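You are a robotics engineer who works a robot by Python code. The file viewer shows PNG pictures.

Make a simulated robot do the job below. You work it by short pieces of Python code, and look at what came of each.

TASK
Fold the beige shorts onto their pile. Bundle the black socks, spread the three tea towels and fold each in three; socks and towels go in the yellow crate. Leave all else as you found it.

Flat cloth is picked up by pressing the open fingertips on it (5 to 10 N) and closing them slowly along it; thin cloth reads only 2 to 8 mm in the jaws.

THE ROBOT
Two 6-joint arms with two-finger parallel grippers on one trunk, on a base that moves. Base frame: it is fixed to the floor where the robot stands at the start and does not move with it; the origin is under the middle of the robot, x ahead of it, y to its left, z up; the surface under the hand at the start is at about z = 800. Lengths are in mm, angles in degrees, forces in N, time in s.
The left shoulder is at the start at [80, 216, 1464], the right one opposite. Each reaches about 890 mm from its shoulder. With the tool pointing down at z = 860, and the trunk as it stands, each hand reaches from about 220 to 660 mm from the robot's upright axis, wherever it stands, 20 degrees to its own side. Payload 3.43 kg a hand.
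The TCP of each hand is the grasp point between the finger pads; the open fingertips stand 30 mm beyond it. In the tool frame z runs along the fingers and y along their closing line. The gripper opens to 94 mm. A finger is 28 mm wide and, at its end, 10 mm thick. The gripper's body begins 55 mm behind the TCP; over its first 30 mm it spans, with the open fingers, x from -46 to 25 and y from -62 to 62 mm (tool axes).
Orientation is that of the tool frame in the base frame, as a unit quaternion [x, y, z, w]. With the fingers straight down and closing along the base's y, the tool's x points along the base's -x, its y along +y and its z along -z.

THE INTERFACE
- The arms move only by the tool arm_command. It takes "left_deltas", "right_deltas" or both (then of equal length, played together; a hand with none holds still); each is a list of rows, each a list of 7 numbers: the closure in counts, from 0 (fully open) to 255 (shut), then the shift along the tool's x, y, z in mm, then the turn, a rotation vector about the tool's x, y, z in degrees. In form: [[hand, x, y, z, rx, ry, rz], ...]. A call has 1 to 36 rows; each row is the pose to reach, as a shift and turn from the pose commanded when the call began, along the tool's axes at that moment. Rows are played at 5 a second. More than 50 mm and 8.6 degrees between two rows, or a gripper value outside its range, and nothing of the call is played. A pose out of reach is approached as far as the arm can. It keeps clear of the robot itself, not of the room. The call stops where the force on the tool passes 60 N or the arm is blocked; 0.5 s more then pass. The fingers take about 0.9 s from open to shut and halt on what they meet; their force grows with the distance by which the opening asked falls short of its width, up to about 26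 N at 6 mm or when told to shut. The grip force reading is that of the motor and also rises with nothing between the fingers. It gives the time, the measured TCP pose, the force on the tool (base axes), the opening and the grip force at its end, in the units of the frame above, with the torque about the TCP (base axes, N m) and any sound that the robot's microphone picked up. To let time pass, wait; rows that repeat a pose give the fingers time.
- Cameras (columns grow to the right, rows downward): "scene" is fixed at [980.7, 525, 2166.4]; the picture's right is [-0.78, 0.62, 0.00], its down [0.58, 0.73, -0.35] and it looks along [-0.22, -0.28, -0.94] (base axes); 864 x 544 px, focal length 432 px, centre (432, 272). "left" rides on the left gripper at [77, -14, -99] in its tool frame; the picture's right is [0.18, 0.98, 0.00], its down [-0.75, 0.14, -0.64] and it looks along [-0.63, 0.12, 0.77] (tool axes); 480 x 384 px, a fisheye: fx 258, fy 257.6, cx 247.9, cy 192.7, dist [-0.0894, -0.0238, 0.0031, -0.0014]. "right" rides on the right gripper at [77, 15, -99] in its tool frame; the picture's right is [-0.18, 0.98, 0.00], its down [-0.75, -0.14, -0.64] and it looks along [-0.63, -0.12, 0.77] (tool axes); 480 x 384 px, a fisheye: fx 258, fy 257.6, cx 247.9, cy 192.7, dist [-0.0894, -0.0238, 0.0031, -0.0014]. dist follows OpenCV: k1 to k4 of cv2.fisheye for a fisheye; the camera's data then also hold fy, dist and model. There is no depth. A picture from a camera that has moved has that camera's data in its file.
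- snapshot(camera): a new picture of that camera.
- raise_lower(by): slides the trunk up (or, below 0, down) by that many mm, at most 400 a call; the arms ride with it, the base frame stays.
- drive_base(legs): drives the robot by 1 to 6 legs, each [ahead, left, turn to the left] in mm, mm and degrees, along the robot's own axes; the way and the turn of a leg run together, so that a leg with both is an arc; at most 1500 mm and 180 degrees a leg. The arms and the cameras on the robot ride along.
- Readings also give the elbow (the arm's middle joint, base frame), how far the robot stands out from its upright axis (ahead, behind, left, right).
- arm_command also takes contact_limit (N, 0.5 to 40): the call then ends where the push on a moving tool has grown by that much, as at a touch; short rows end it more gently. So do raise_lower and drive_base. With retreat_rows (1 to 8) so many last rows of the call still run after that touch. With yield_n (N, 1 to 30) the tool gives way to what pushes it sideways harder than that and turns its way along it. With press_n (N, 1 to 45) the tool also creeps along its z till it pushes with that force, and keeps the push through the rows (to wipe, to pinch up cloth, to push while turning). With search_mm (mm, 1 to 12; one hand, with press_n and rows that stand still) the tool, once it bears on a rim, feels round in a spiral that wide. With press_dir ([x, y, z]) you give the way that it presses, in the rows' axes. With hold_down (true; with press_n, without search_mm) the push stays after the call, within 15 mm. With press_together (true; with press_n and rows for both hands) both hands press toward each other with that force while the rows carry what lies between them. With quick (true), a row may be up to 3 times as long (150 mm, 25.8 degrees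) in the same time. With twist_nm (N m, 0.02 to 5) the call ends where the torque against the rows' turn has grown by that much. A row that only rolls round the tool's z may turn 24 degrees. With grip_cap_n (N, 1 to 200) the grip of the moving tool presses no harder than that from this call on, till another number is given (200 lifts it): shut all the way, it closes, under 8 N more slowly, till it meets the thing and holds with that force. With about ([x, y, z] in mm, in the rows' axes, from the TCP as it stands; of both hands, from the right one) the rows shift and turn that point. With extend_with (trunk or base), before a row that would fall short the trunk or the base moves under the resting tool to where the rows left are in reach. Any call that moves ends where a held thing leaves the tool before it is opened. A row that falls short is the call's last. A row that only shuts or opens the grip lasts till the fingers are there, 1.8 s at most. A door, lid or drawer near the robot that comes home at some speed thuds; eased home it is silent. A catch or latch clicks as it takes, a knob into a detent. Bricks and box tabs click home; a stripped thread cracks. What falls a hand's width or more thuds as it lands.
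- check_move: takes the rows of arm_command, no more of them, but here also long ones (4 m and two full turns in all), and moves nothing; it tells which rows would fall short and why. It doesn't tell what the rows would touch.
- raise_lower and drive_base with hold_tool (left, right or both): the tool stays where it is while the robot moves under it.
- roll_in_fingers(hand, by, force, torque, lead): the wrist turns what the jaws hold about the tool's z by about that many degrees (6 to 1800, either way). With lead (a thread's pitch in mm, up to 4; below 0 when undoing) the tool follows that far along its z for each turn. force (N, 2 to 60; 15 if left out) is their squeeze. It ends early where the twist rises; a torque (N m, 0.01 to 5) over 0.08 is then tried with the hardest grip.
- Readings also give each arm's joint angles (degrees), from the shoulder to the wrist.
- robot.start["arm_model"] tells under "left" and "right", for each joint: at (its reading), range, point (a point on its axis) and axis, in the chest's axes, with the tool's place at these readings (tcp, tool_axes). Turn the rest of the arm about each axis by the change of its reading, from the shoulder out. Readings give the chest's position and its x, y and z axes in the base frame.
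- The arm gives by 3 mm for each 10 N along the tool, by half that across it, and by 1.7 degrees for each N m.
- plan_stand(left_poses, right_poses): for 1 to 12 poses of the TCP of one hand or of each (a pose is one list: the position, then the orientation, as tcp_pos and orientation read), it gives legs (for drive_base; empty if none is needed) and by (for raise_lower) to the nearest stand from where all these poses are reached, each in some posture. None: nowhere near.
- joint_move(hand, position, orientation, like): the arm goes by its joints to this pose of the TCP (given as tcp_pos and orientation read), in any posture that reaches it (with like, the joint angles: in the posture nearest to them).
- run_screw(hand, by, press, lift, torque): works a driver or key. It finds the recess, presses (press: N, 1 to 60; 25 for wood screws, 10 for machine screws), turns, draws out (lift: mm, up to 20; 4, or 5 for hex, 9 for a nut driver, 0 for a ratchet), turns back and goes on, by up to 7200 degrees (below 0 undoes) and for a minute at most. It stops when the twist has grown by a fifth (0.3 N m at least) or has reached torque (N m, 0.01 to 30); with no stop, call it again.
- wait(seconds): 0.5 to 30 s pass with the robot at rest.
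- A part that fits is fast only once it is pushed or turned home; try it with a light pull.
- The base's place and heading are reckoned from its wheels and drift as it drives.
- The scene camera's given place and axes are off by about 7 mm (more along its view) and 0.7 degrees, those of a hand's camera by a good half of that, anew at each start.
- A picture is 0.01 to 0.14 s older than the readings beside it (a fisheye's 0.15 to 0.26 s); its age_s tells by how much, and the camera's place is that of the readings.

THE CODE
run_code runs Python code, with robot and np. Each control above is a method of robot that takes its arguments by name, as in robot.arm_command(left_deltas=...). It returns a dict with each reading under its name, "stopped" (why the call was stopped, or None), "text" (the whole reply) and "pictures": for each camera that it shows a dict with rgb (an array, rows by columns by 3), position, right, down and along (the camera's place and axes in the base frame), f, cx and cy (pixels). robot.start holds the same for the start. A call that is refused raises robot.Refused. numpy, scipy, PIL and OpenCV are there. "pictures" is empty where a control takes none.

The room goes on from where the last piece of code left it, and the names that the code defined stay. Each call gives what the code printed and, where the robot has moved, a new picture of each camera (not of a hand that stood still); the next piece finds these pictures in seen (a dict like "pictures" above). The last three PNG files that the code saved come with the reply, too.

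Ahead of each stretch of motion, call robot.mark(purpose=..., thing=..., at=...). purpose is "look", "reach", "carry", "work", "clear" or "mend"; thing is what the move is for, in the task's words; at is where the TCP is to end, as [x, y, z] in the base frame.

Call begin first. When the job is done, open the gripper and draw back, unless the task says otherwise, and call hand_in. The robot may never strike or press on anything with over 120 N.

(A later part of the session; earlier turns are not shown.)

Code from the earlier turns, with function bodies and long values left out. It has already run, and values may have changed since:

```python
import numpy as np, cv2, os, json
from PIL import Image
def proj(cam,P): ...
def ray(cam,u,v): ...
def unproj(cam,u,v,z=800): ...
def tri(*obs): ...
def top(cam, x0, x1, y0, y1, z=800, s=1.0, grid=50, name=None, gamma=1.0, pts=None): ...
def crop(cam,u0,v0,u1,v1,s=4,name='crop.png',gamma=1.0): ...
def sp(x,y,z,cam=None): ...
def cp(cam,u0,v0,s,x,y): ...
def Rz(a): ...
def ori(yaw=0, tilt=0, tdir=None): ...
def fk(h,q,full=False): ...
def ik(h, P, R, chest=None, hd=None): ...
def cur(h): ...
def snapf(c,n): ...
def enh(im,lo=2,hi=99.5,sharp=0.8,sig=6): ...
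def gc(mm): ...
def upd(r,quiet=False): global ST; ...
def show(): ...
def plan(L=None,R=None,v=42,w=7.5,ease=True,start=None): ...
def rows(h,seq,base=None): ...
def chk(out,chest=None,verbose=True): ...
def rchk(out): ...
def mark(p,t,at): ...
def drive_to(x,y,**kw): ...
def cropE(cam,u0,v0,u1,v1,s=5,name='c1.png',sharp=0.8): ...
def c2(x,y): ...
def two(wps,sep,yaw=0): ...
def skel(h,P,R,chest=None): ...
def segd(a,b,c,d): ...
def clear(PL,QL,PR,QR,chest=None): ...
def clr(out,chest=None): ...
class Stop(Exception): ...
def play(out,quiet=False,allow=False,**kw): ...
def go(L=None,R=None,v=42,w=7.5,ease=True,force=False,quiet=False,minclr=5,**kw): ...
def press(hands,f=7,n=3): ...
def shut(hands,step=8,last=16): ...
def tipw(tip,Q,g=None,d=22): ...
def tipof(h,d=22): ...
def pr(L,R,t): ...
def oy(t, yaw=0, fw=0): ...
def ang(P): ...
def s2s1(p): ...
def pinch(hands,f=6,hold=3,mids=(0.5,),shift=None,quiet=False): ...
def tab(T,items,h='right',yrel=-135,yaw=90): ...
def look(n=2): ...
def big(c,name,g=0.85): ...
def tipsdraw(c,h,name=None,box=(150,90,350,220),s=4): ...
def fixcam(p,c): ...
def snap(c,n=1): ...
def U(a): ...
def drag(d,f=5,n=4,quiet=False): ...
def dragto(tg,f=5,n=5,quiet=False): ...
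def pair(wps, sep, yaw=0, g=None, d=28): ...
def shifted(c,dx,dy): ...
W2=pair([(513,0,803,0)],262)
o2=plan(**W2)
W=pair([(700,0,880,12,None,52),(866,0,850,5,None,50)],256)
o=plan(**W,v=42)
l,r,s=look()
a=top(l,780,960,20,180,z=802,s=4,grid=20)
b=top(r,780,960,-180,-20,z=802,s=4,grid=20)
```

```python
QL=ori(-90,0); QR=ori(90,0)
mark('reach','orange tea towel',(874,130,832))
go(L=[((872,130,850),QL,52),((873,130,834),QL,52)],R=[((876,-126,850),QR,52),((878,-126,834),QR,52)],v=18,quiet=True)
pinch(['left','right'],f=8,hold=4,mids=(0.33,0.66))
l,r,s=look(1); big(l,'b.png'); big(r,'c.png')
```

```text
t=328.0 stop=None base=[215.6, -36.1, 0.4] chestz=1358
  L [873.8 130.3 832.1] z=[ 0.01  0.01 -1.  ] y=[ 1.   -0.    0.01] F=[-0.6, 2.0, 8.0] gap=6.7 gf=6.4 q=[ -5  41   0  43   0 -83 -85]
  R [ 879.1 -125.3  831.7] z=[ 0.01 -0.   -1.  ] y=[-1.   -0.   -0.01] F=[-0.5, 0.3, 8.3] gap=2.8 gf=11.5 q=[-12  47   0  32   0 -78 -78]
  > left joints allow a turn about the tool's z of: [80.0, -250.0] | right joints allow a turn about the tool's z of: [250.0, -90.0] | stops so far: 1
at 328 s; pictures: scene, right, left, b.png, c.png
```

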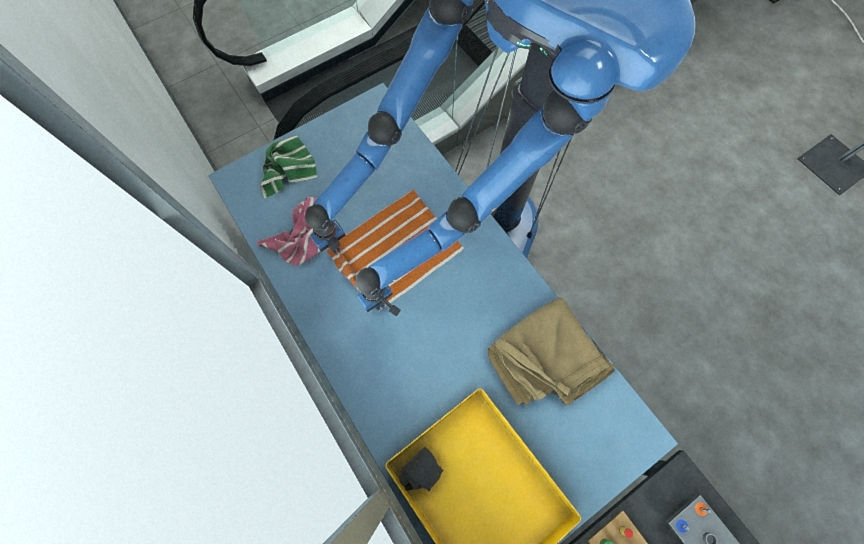

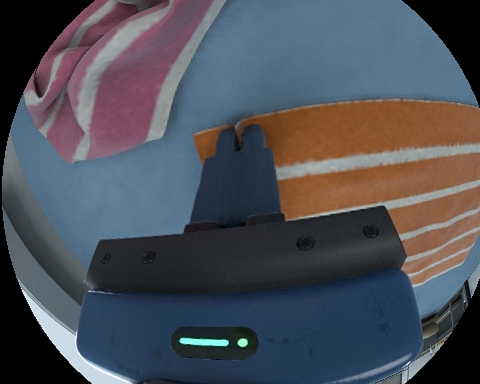

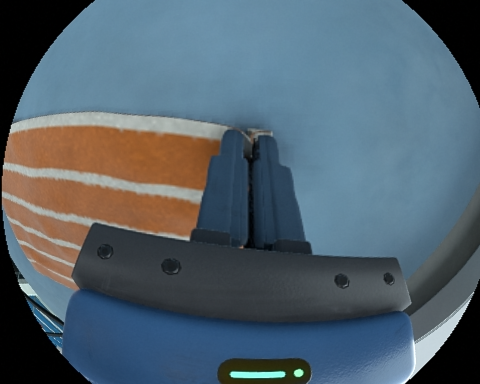

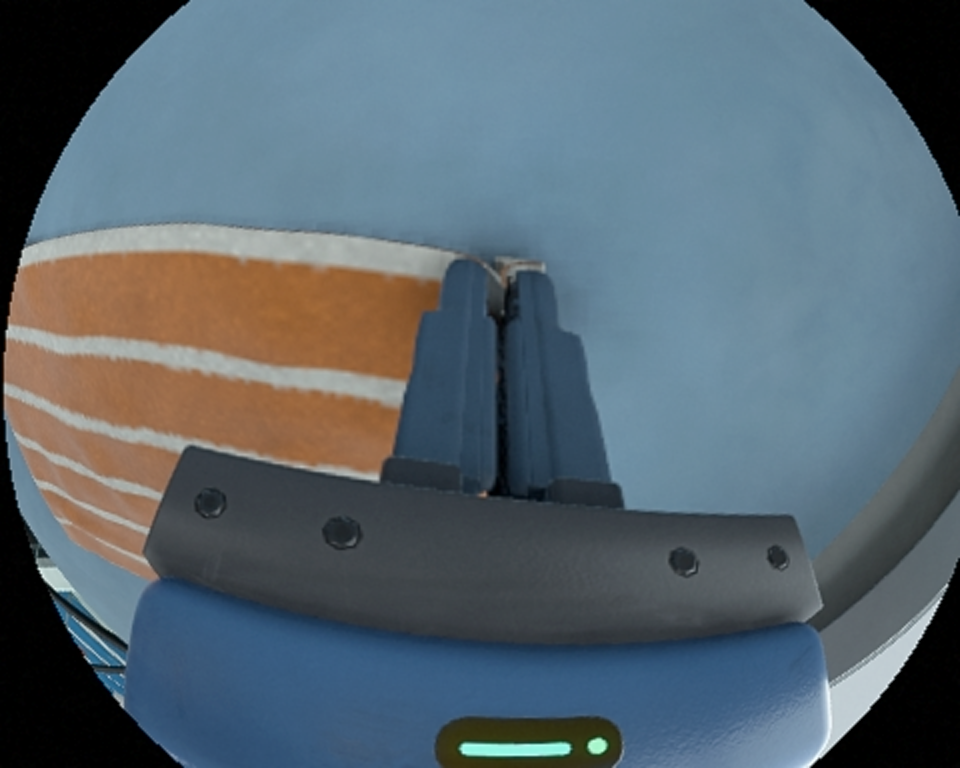

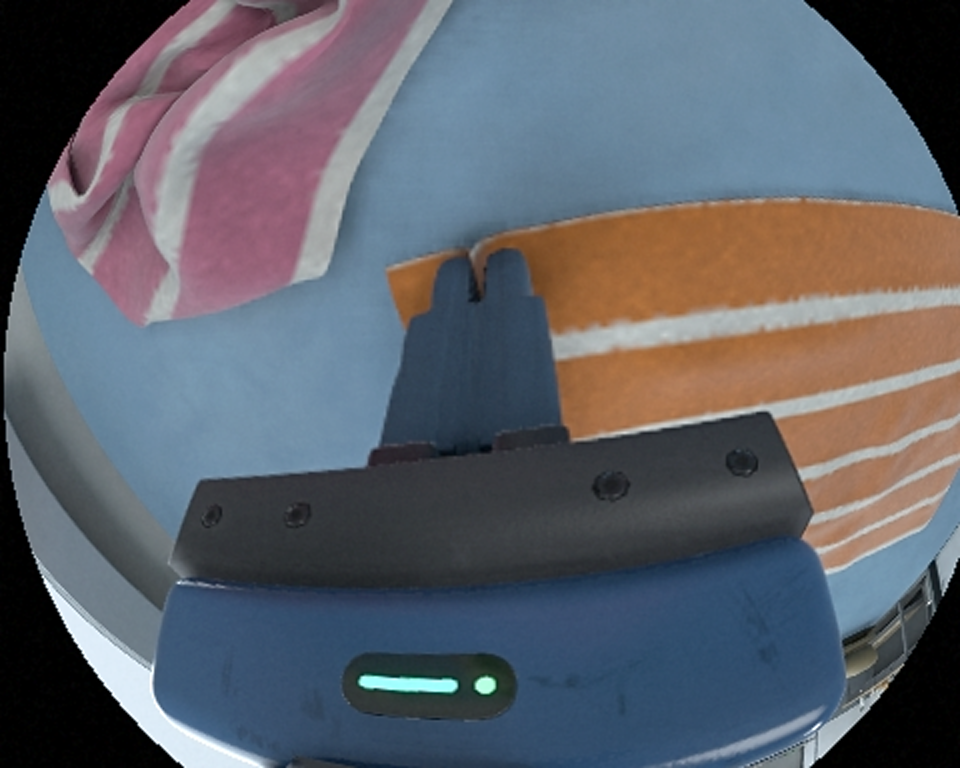

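```python
a=top(shifted(s,1,27),420,1000,-250,250,z=802,s=1.4)
mark('work','orange tea towel',(912,140,852))
Lw=[tipw((880,133,818),ori(-90,10,0),None,28),tipw((918,141,826),ori(-90,24,0),None,28)]
Rw=[tipw((885,-122,818),ori(90,10,0),None,28),tipw((923,-114,826),ori(90,24,0),None,28)]
go(L=Lw,R=Rw,v=14,w=6)
l,r,s=look(1); big(l,'b.png'); big(r,'c.png')
b=top(shifted(s,1,27),420,1000,-250,250,z=802,s=1.4)
Image.fromarray(np.hstack([a,b])).save('a.png')
```

```text
t=329.7 stop=None base=[215.6, -36.1, 0.4] chestz=1357
  L [906.2 141.7 845.6] z=[ 0.4  -0.   -0.92] y=[0.92 0.   0.4 ] F=[0.8, 2.0, -1.6] gap=2.5 gf=26.5 q=[ -4  29   0  63  -2 -69 -86]
  R [ 911.4 -114.   847.3] z=[ 0.4   0.   -0.92] y=[-0.92 -0.   -0.4 ] F=[-0.9, -0.8, 1.2] gap=2.8 gf=11.2 q=[-14  33   0  57  -6 -67 -74]
  > left joints allow a turn about the tool's z of: [80.0, -250.0] | right joints allow a turn about the tool's z of: [240.0, -90.0] | stops so far: 1
at 330 s; pictures: scene, right, left, b.png, c.png, a.png
```

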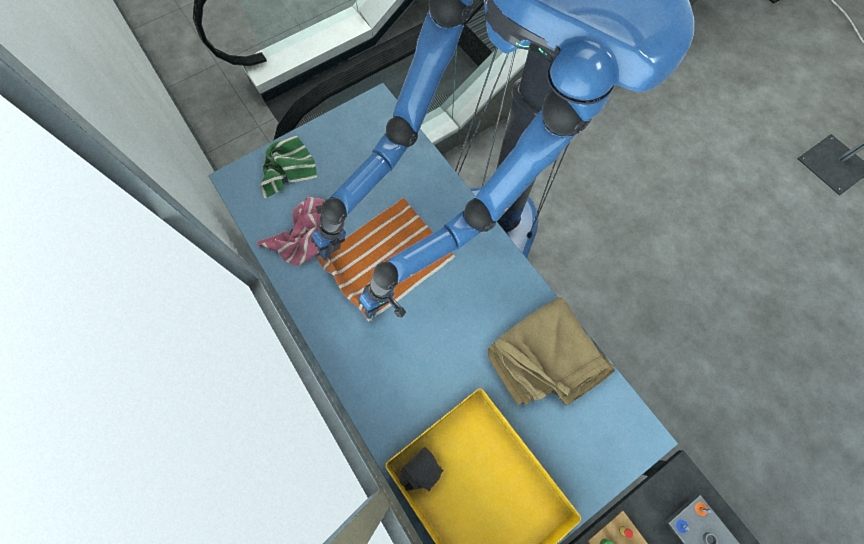

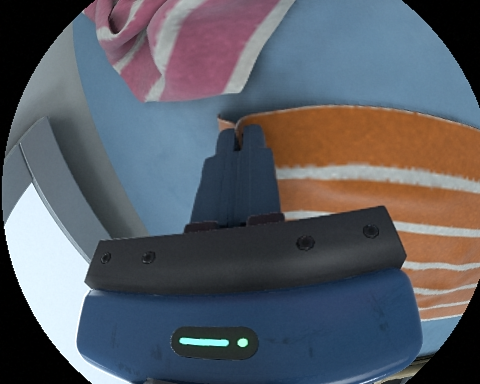

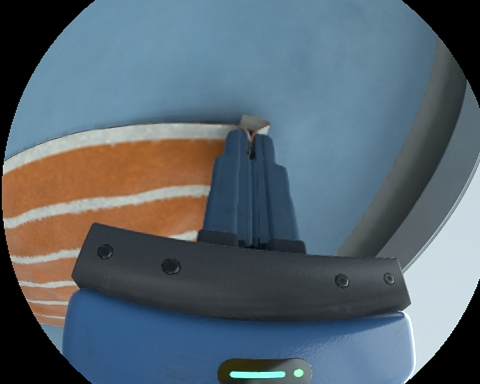

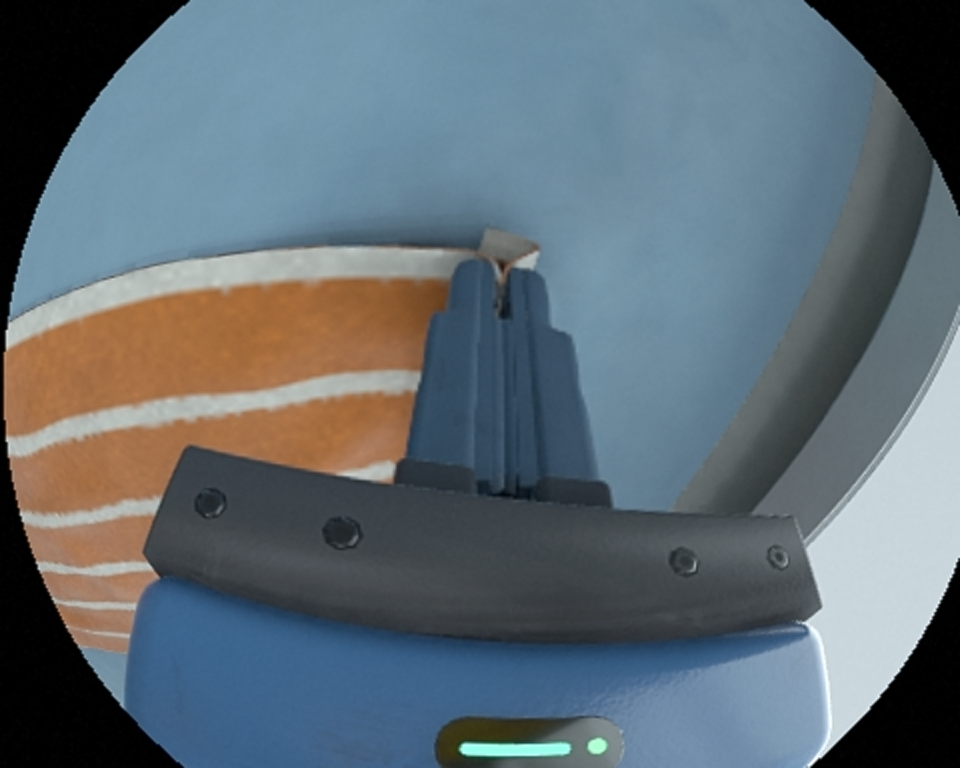

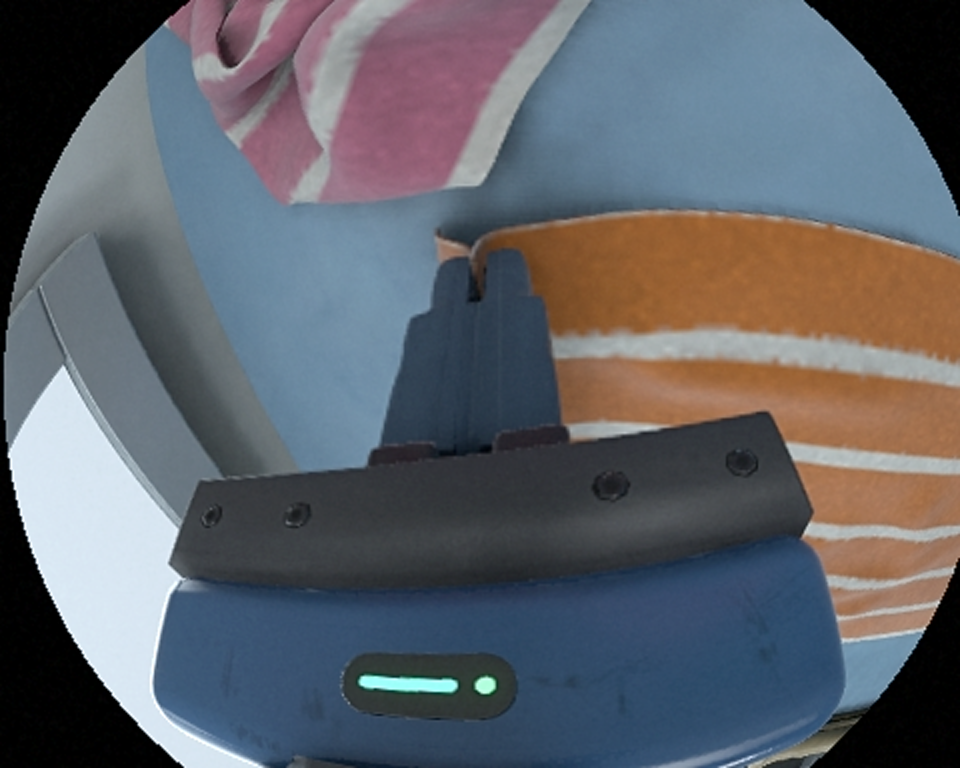

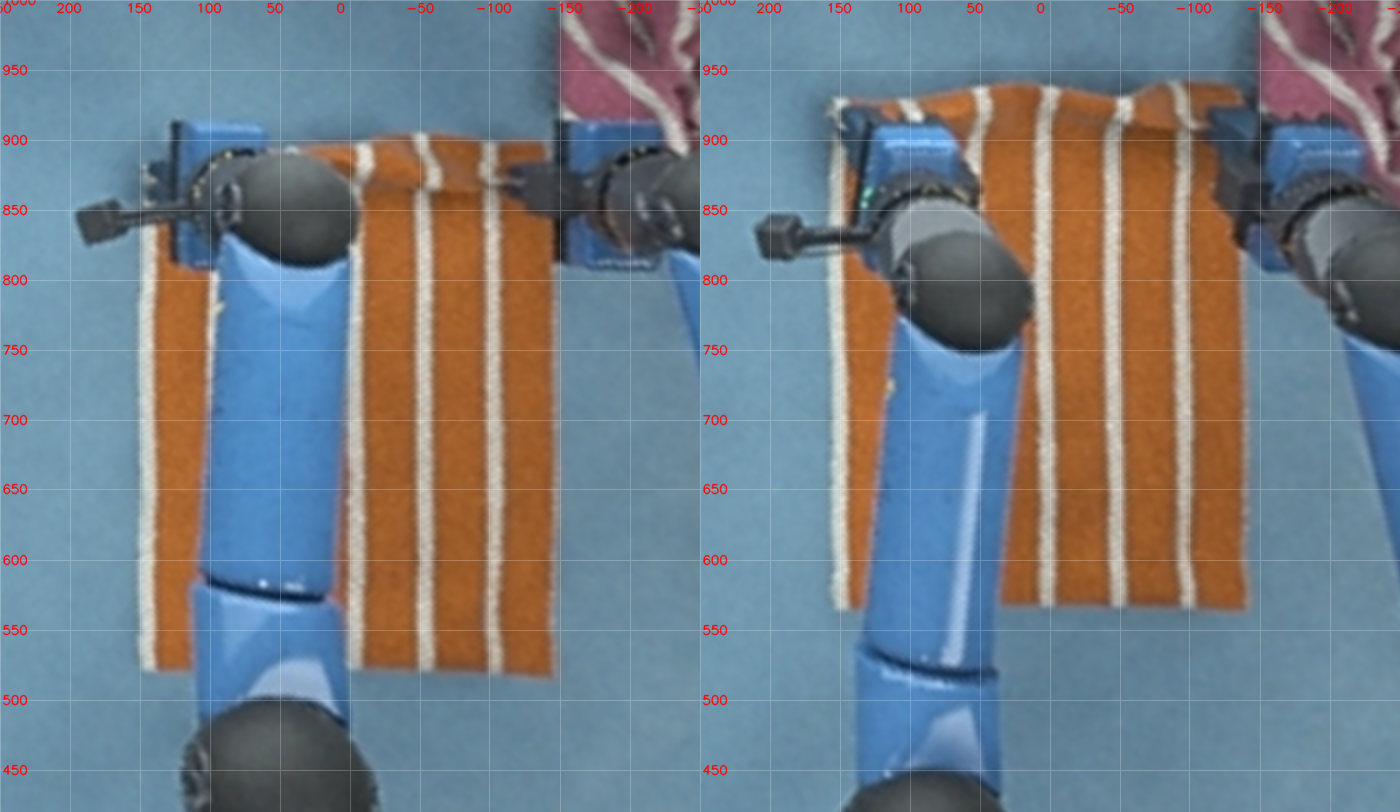

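```python
def LR(wps,yl,yr,dxl=0,dxr=0,d=28):
    L=[tipw((w[0]+dxl,yl,w[1]),ori(-90,w[2],0),w[3] if len(w)>3 else None,d) for w in wps]
    R=[tipw((w[0]+dxr,yr,w[1]),ori(90,w[2],0),w[3] if len(w)>3 else None,d) for w in wps]
    return dict(L=L,R=R)
W=LR([(902,856,24),(860,876,24),(812,864,28),(778,828,32)],139,-117,-2,2)
o=plan(**W,v=22); print(len(o['right']),chk(o),clr(o))
mark('work','orange tea towel',W['L'][-1][0])
go(**W,v=22)
l,r,s=look(1); big(l,'b.png'); big(r,'c.png')
top(shifted(s,1,27),500,1000,-250,250,z=805,s=1.8,name='a.png')
```

```text
11 True ((156, 'fore', 'fore'), 1)
t=332.4 stop=None base=[215.6, -36.1, 0.4] chestz=1357
  L [760.8 138.1 852. ] z=[ 0.53  0.   -0.85] y=[ 0.85 -0.    0.53] F=[1.7, 0.4, -1.6] gap=2.5 gf=26.4 q=[ -7   0   0 102  -4 -71 -83]
  R [ 765.4 -117.4  851.4] z=[ 0.53  0.   -0.85] y=[-0.85  0.   -0.53] F=[1.9, -0.9, 0.3] gap=2.8 gf=11.2 q=[-20   4   0  98 -11 -72 -69]
  > left joints allow a turn about the tool's z of: [90.0, -250.0] | right joints allow a turn about the tool's z of: [240.0, -100.0] | stops so far: 1
at 332 s; pictures: scene, right, left, b.png, c.png, a.png
```

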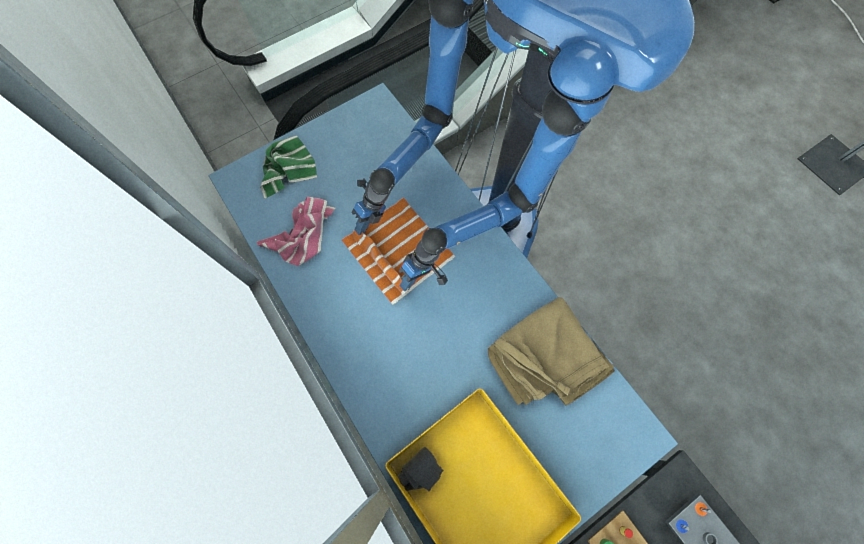

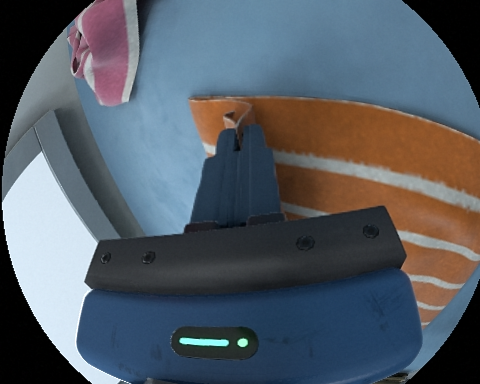

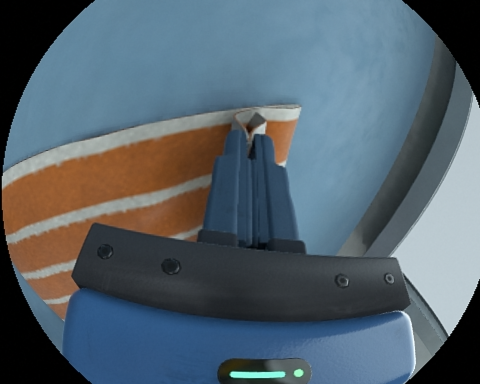

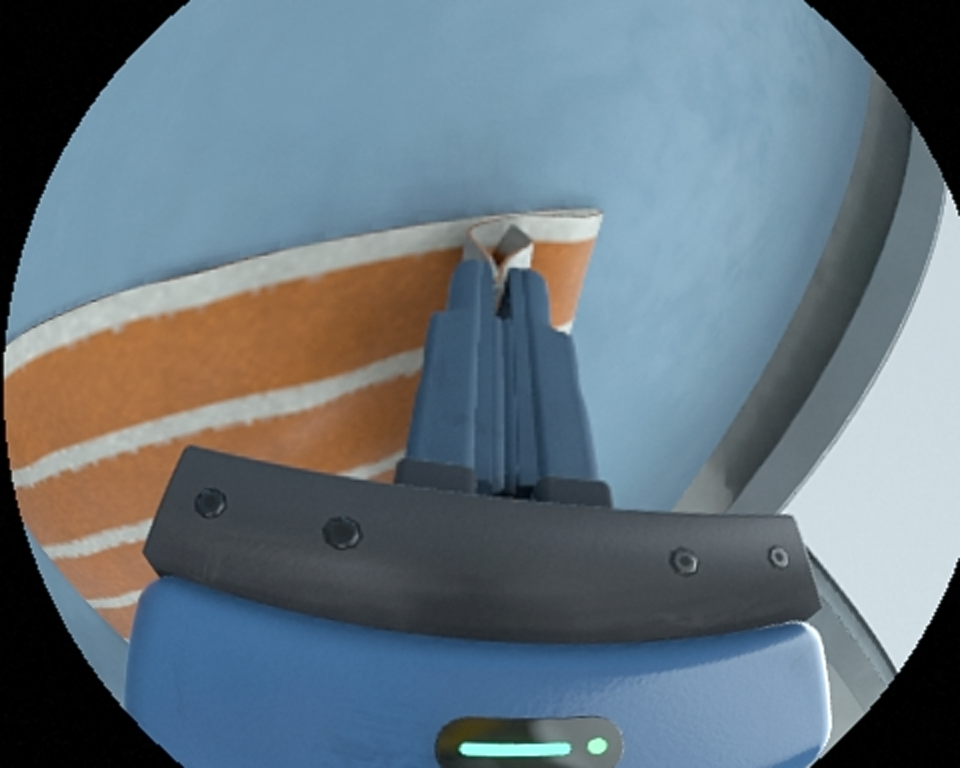

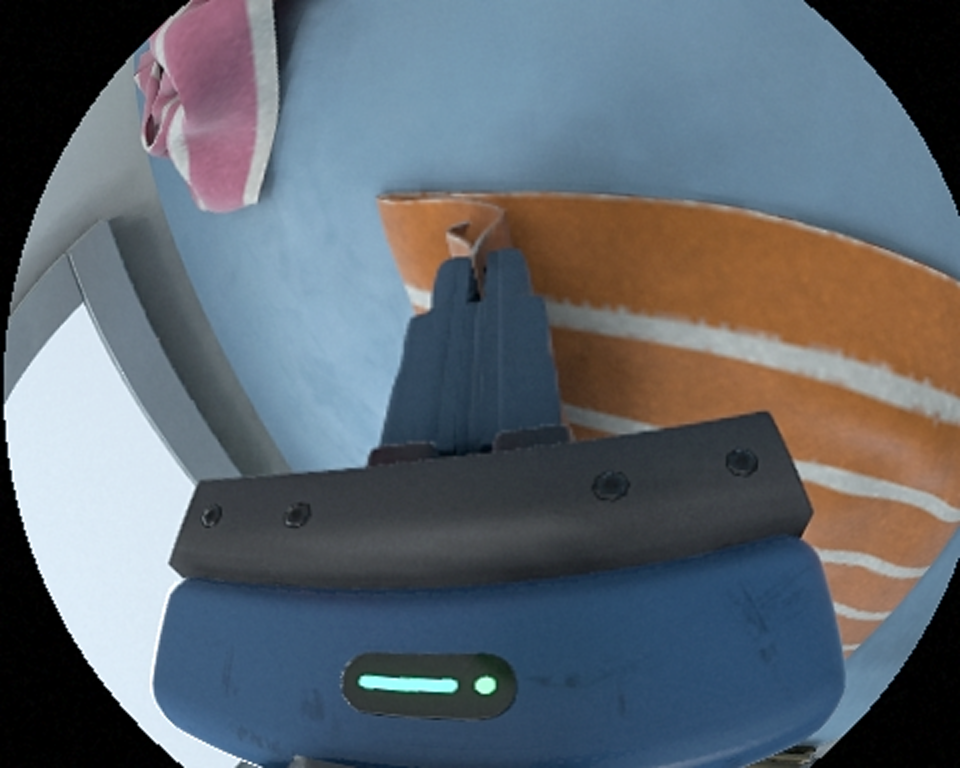

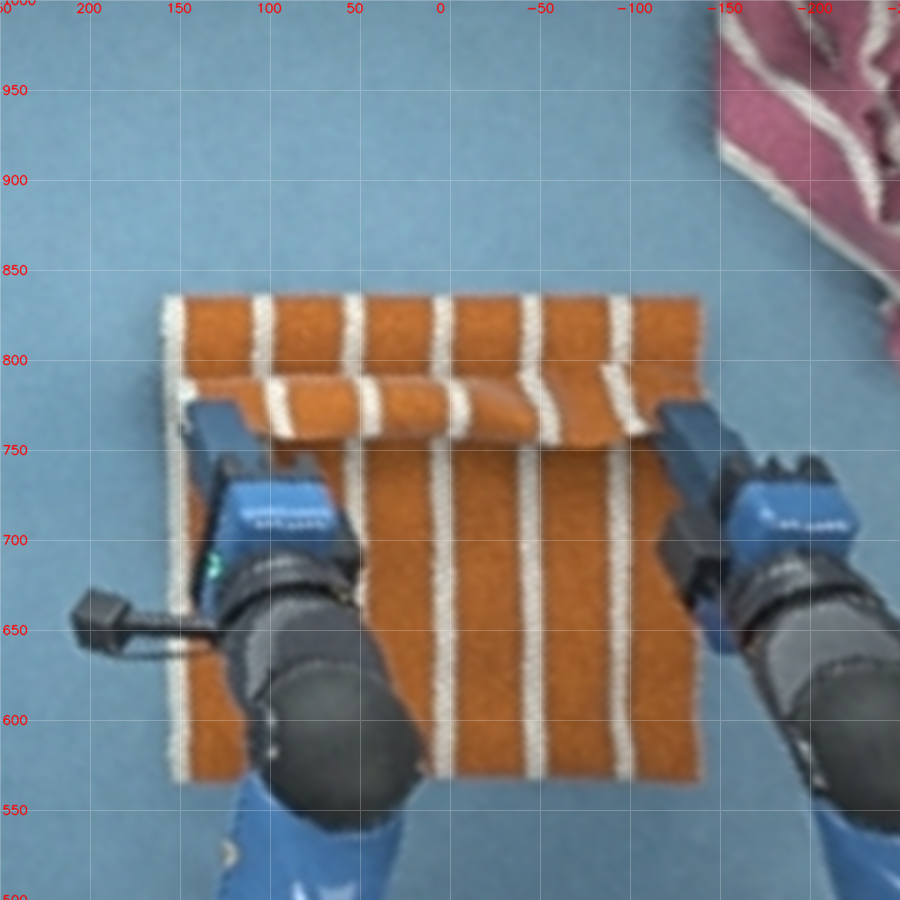

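```python
W=LR([(815,868,28),(865,878,25),(908,858,25),(926,832,26),(922,822,26)],139,-117,-2,2)
W2=LR([(930,822,27,22),(944,826,28,48),(938,852,25,52),(880,862,10,52)],139,-117,-2,2)
o=plan(**W,v=24); print(len(o['right']),chk(o),clr(o))
mark('mend','orange tea towel',W['L'][-1][0])
go(**W,v=[26,26,24,18,10],quiet=True)
go(**W2,v=[12,12,24,30],ease=False)
l,r,s=look(1); big(l,'b.png'); big(r,'c.png')
top(shifted(s,1,27),500,1050,-250,250,z=802,s=1.8,name='a.png')
```

```text
10 True ((155, 'fore', 'fore'), 0)
t=337.5 stop=None base=[215.5, -36.1, 0.4] chestz=1357
  L [873.4 138.4 890. ] z=[ 0.17  0.01 -0.98] y=[ 0.98 -0.    0.17] F=[-1.5, -0.3, -1.5] gap=52.2 gf=0.1 q=[ -5  32   0  69  -1 -91 -86]
  R [ 876.5 -117.5  889.8] z=[ 0.18  0.01 -0.98] y=[-0.98  0.   -0.18] F=[0.3, -1.1, -1.1] gap=51.7 gf=0.0 q=[-14  34   0  64  -2 -89 -76]
  > left joints allow a turn about the tool's z of: [80.0, -250.0] | right joints allow a turn about the tool's z of: [240.0, -90.0] | stops so far: 1
at 338 s; pictures: scene, right, left, b.png, c.png, a.png
```

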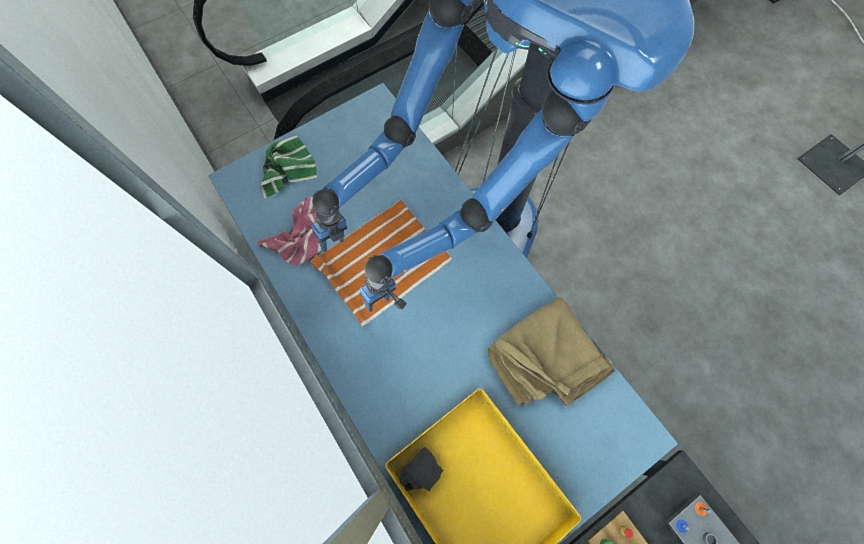

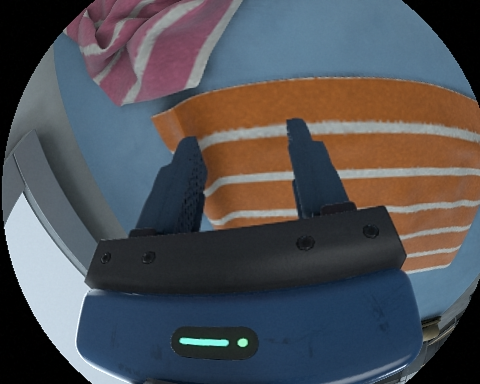

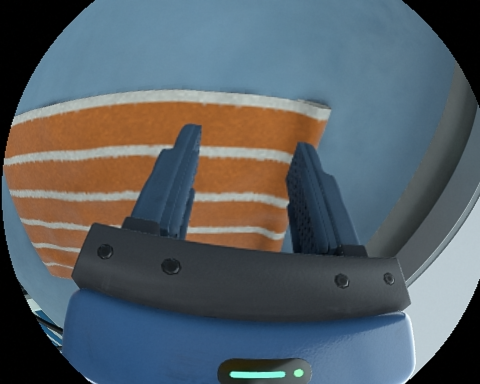

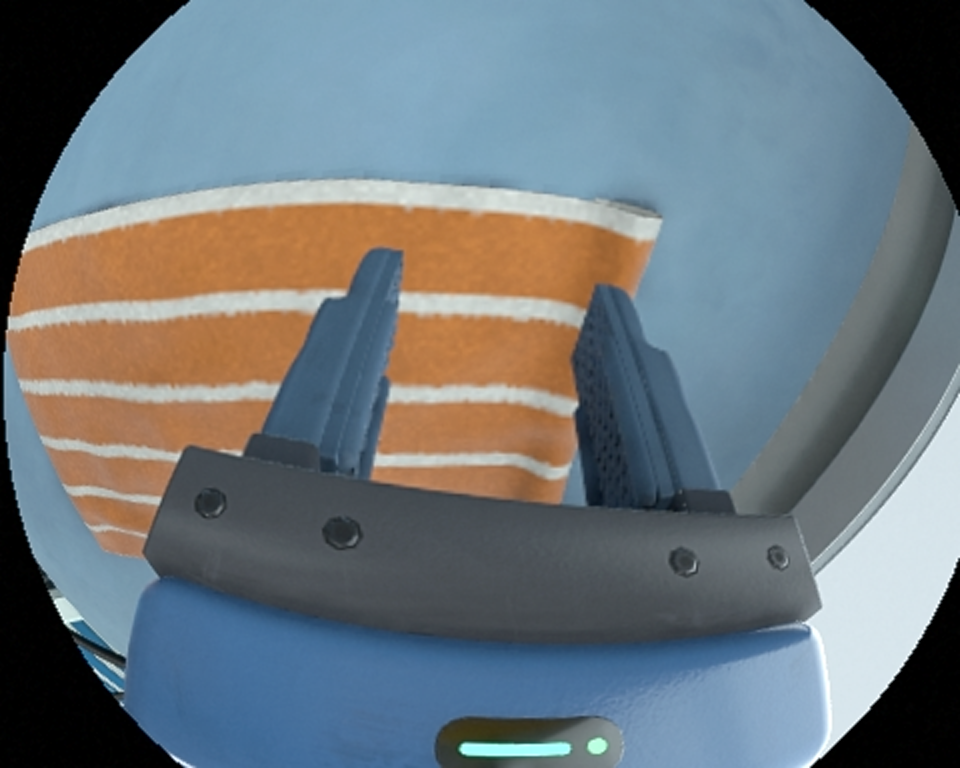

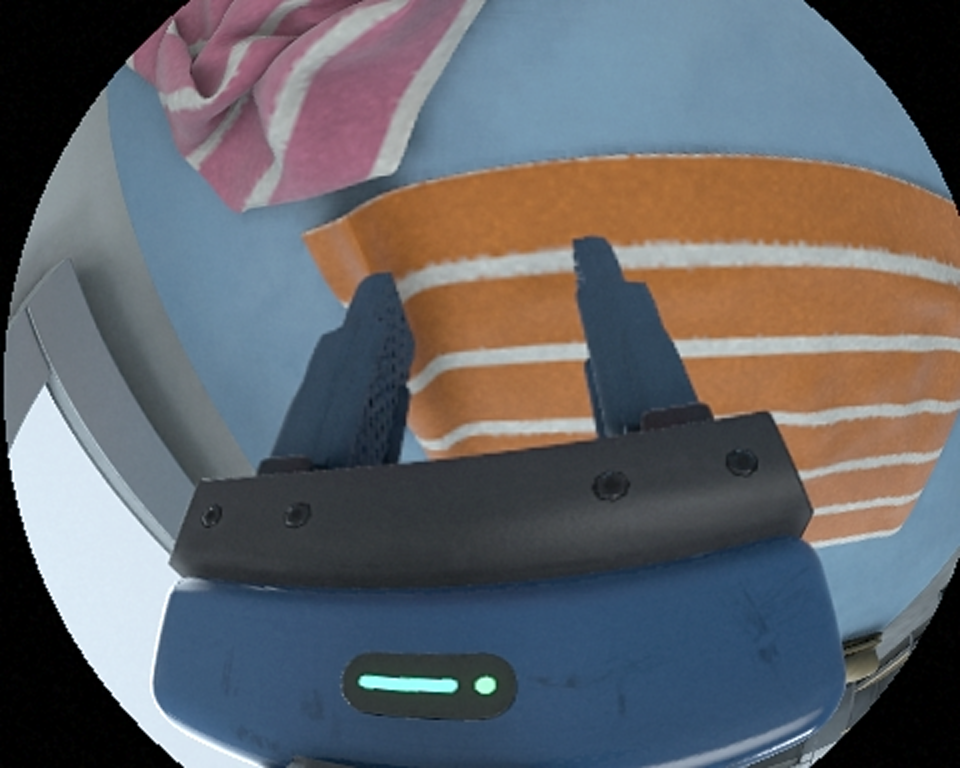

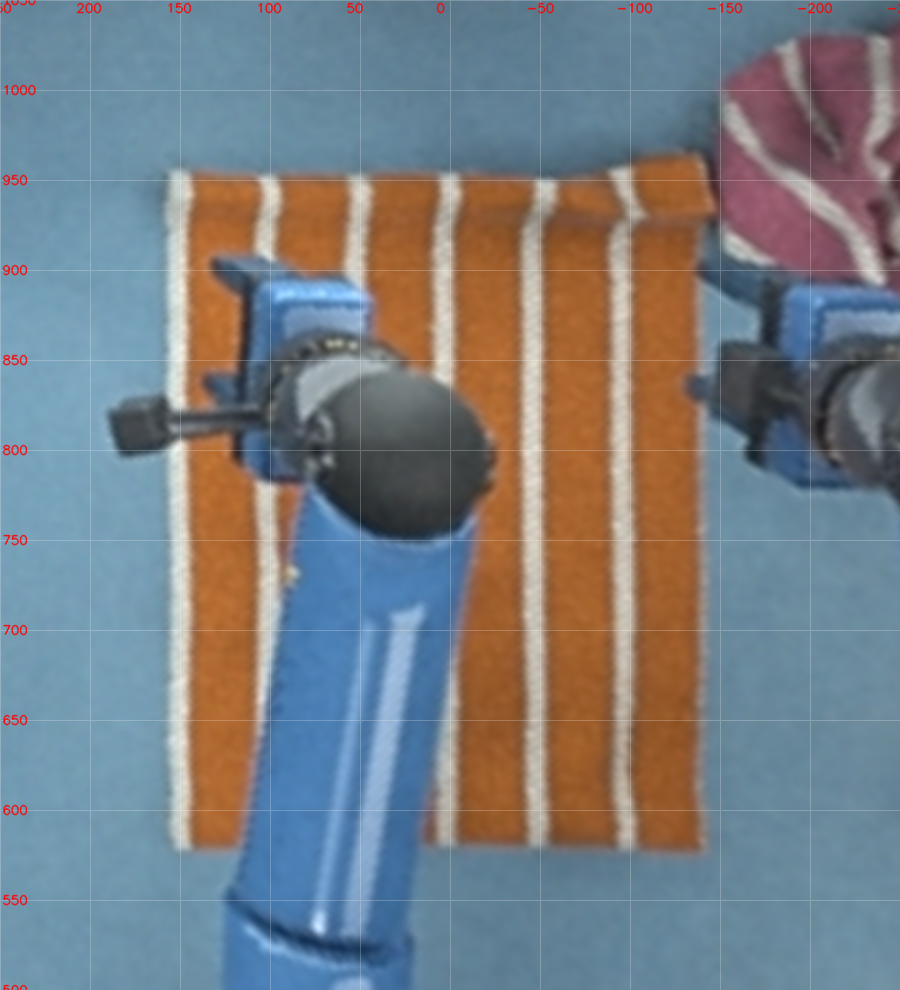

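```python
a=top(l,760,980,40,200,z=802,s=3,grid=20); b=top(r,760,980,-180,-20,z=802,s=3,grid=20)
Image.fromarray(np.hstack([a,b])).save('a.png')
QL=ori(-90,0); QR=ori(90,0)
mark('reach','orange tea towel',(857,137,832))
go(L=[((858,137,852),QL,56),((857,137,834),QL,56)],R=[((858,-121,852),QR,56),((857,-121,834),QR,56)],v=20,quiet=True)
pinch(['left','right'],f=8,hold=4,mids=(0.25,0.5,0.75),shift={'left':(-20,0),'right':(-20,0)})
l,r,s=look(1); big(l,'b.png'); big(r,'c.png')
```

```text
t=341.7 stop=None base=[215.6, -36.2, 0.4] chestz=1358
  L [836.5 136.6 831.6] z=[ 0. -0. -1.] y=[1.   0.01 0.  ] F=[-0.8, -1.0, 6.6] gap=3.1 gf=5.4 q=[ -5  32   0  59   0 -91 -85]
  R [ 837.1 -120.4  831.7] z=[ 0. -0. -1.] y=[-1.  0. -0.] F=[1.3, -0.5, 9.0] gap=3.1 gf=5.2 q=[-14  35   0  54   0 -89 -76]
  > left joints allow a turn about the tool's z of: [80.0, -250.0] | right joints allow a turn about the tool's z of: [240.0, -90.0] | stops so far: 1
at 342 s; pictures: scene, right, left, a.png, b.png, c.png
```

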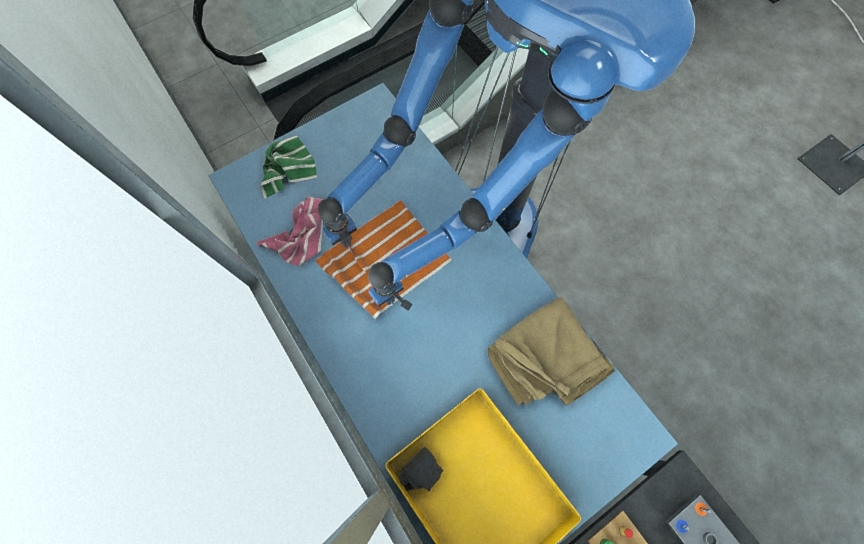

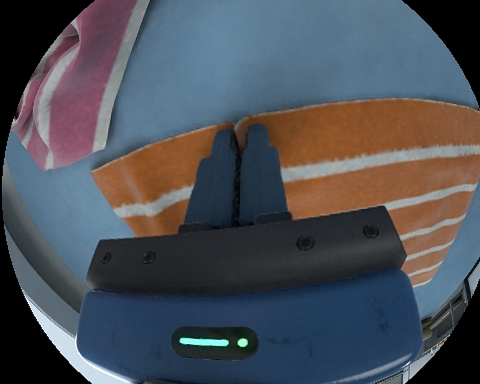

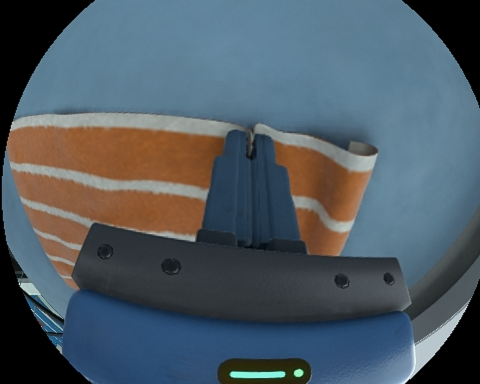

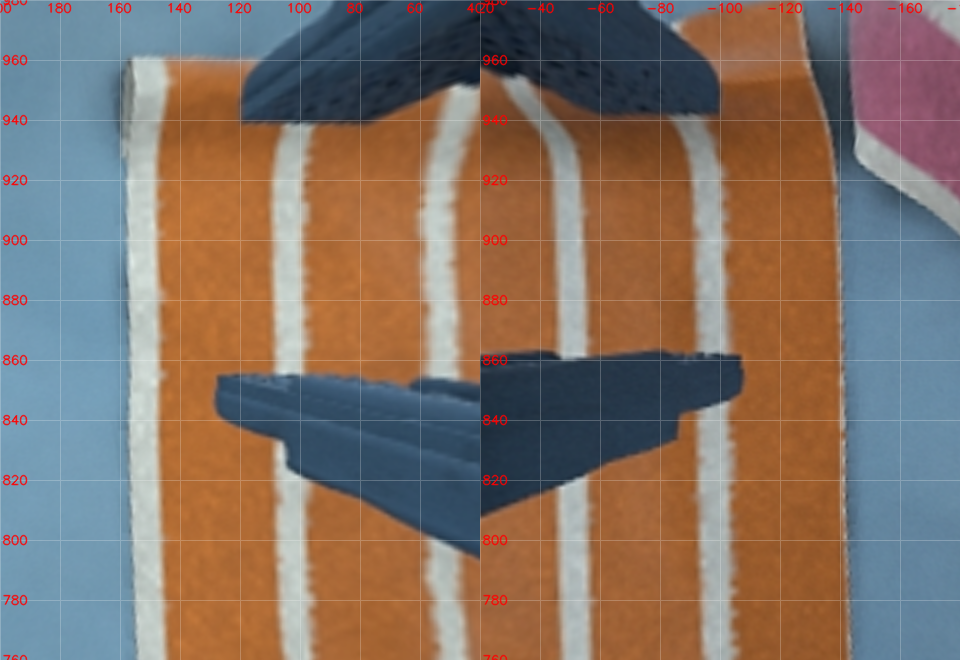

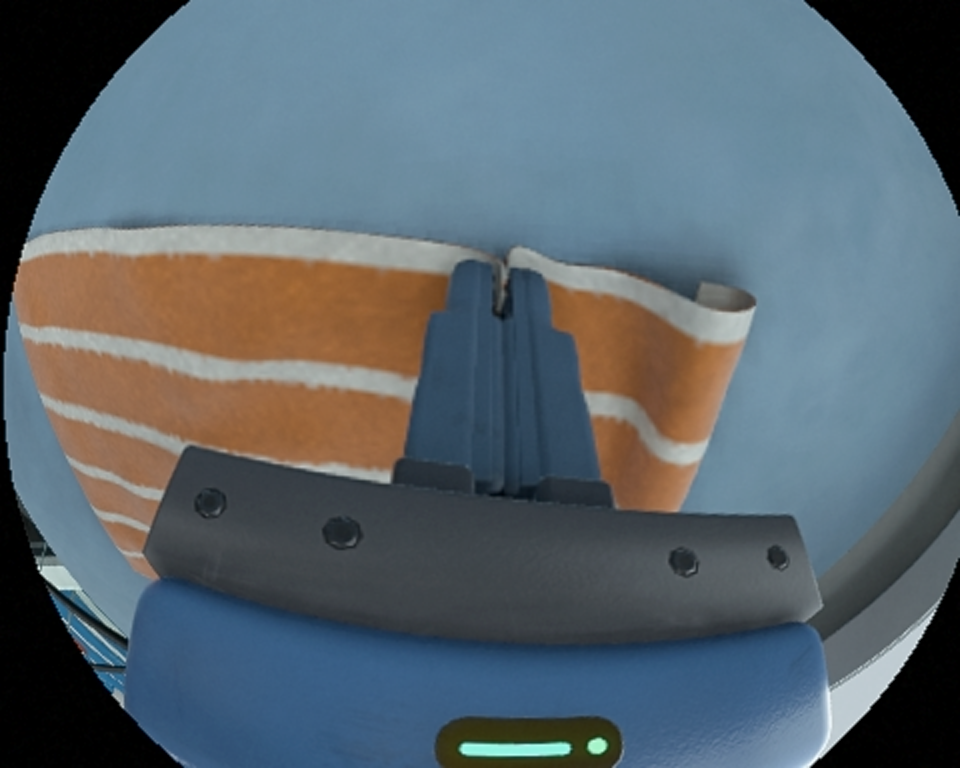

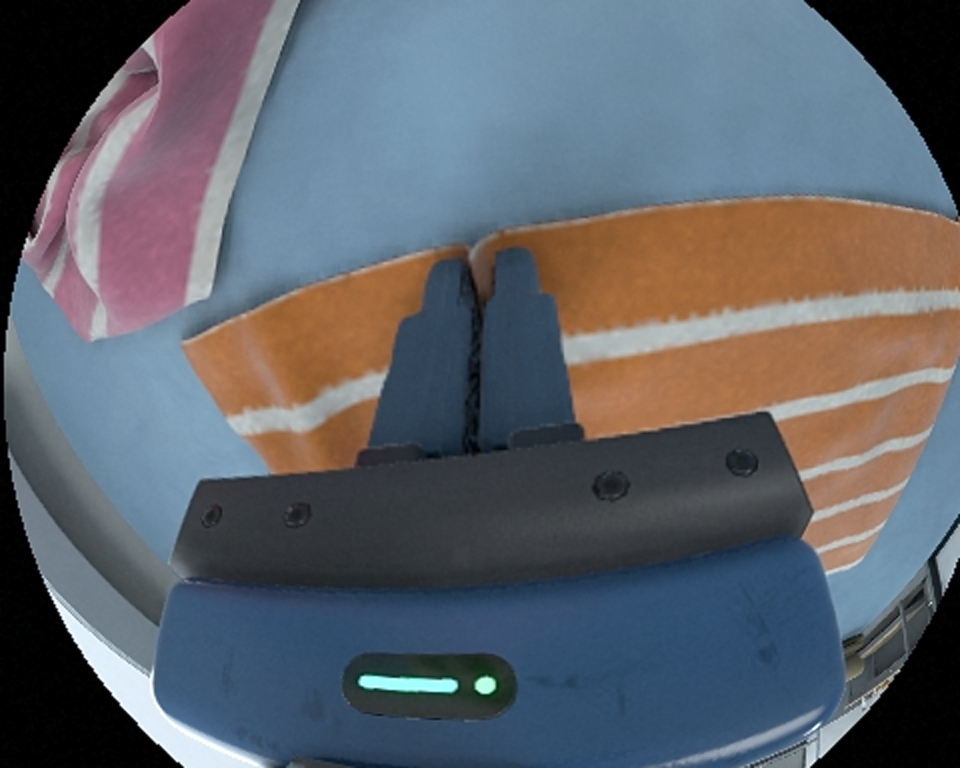

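```python
a=top(shifted(s,1,27),500,1000,-250,250,z=802,s=1.4)
W=LR([(815,850,8),(758,922,18)],137,-121)
mark('work','orange tea towel',(595,137,840))
go(**W,v=26)
l,r,s=look(1); big(l,'b.png'); big(r,'c.png')
b=top(shifted(s,1,27),500,1000,-250,250,z=802,s=1.4)
Image.fromarray(np.hstack([a,b])).save('a.png')
```

```text
t=343.8 stop=None base=[215.6, -36.1, 0.4] chestz=1357
  L [749.8 138.1 944.6] z=[ 0.3  -0.   -0.95] y=[ 0.95 -0.    0.3 ] F=[-0.6, 0.4, -1.2] gap=2.9 gf=4.8 q=[  -6   10    0  111   -2 -104  -85]
  R [ 749.2 -121.5  943.9] z=[ 0.3  -0.   -0.95] y=[-0.95  0.   -0.3 ] F=[-0.3, 1.2, -0.9] gap=2.9 gf=4.8 q=[ -18   13    0  108   -6 -104  -73]
  > left joints allow a turn about the tool's z of: [80.0, -250.0] | right joints allow a turn about the tool's z of: [240.0, -90.0] | stops so far: 1
at 344 s; pictures: scene, right, left, b.png, c.png, a.png
```

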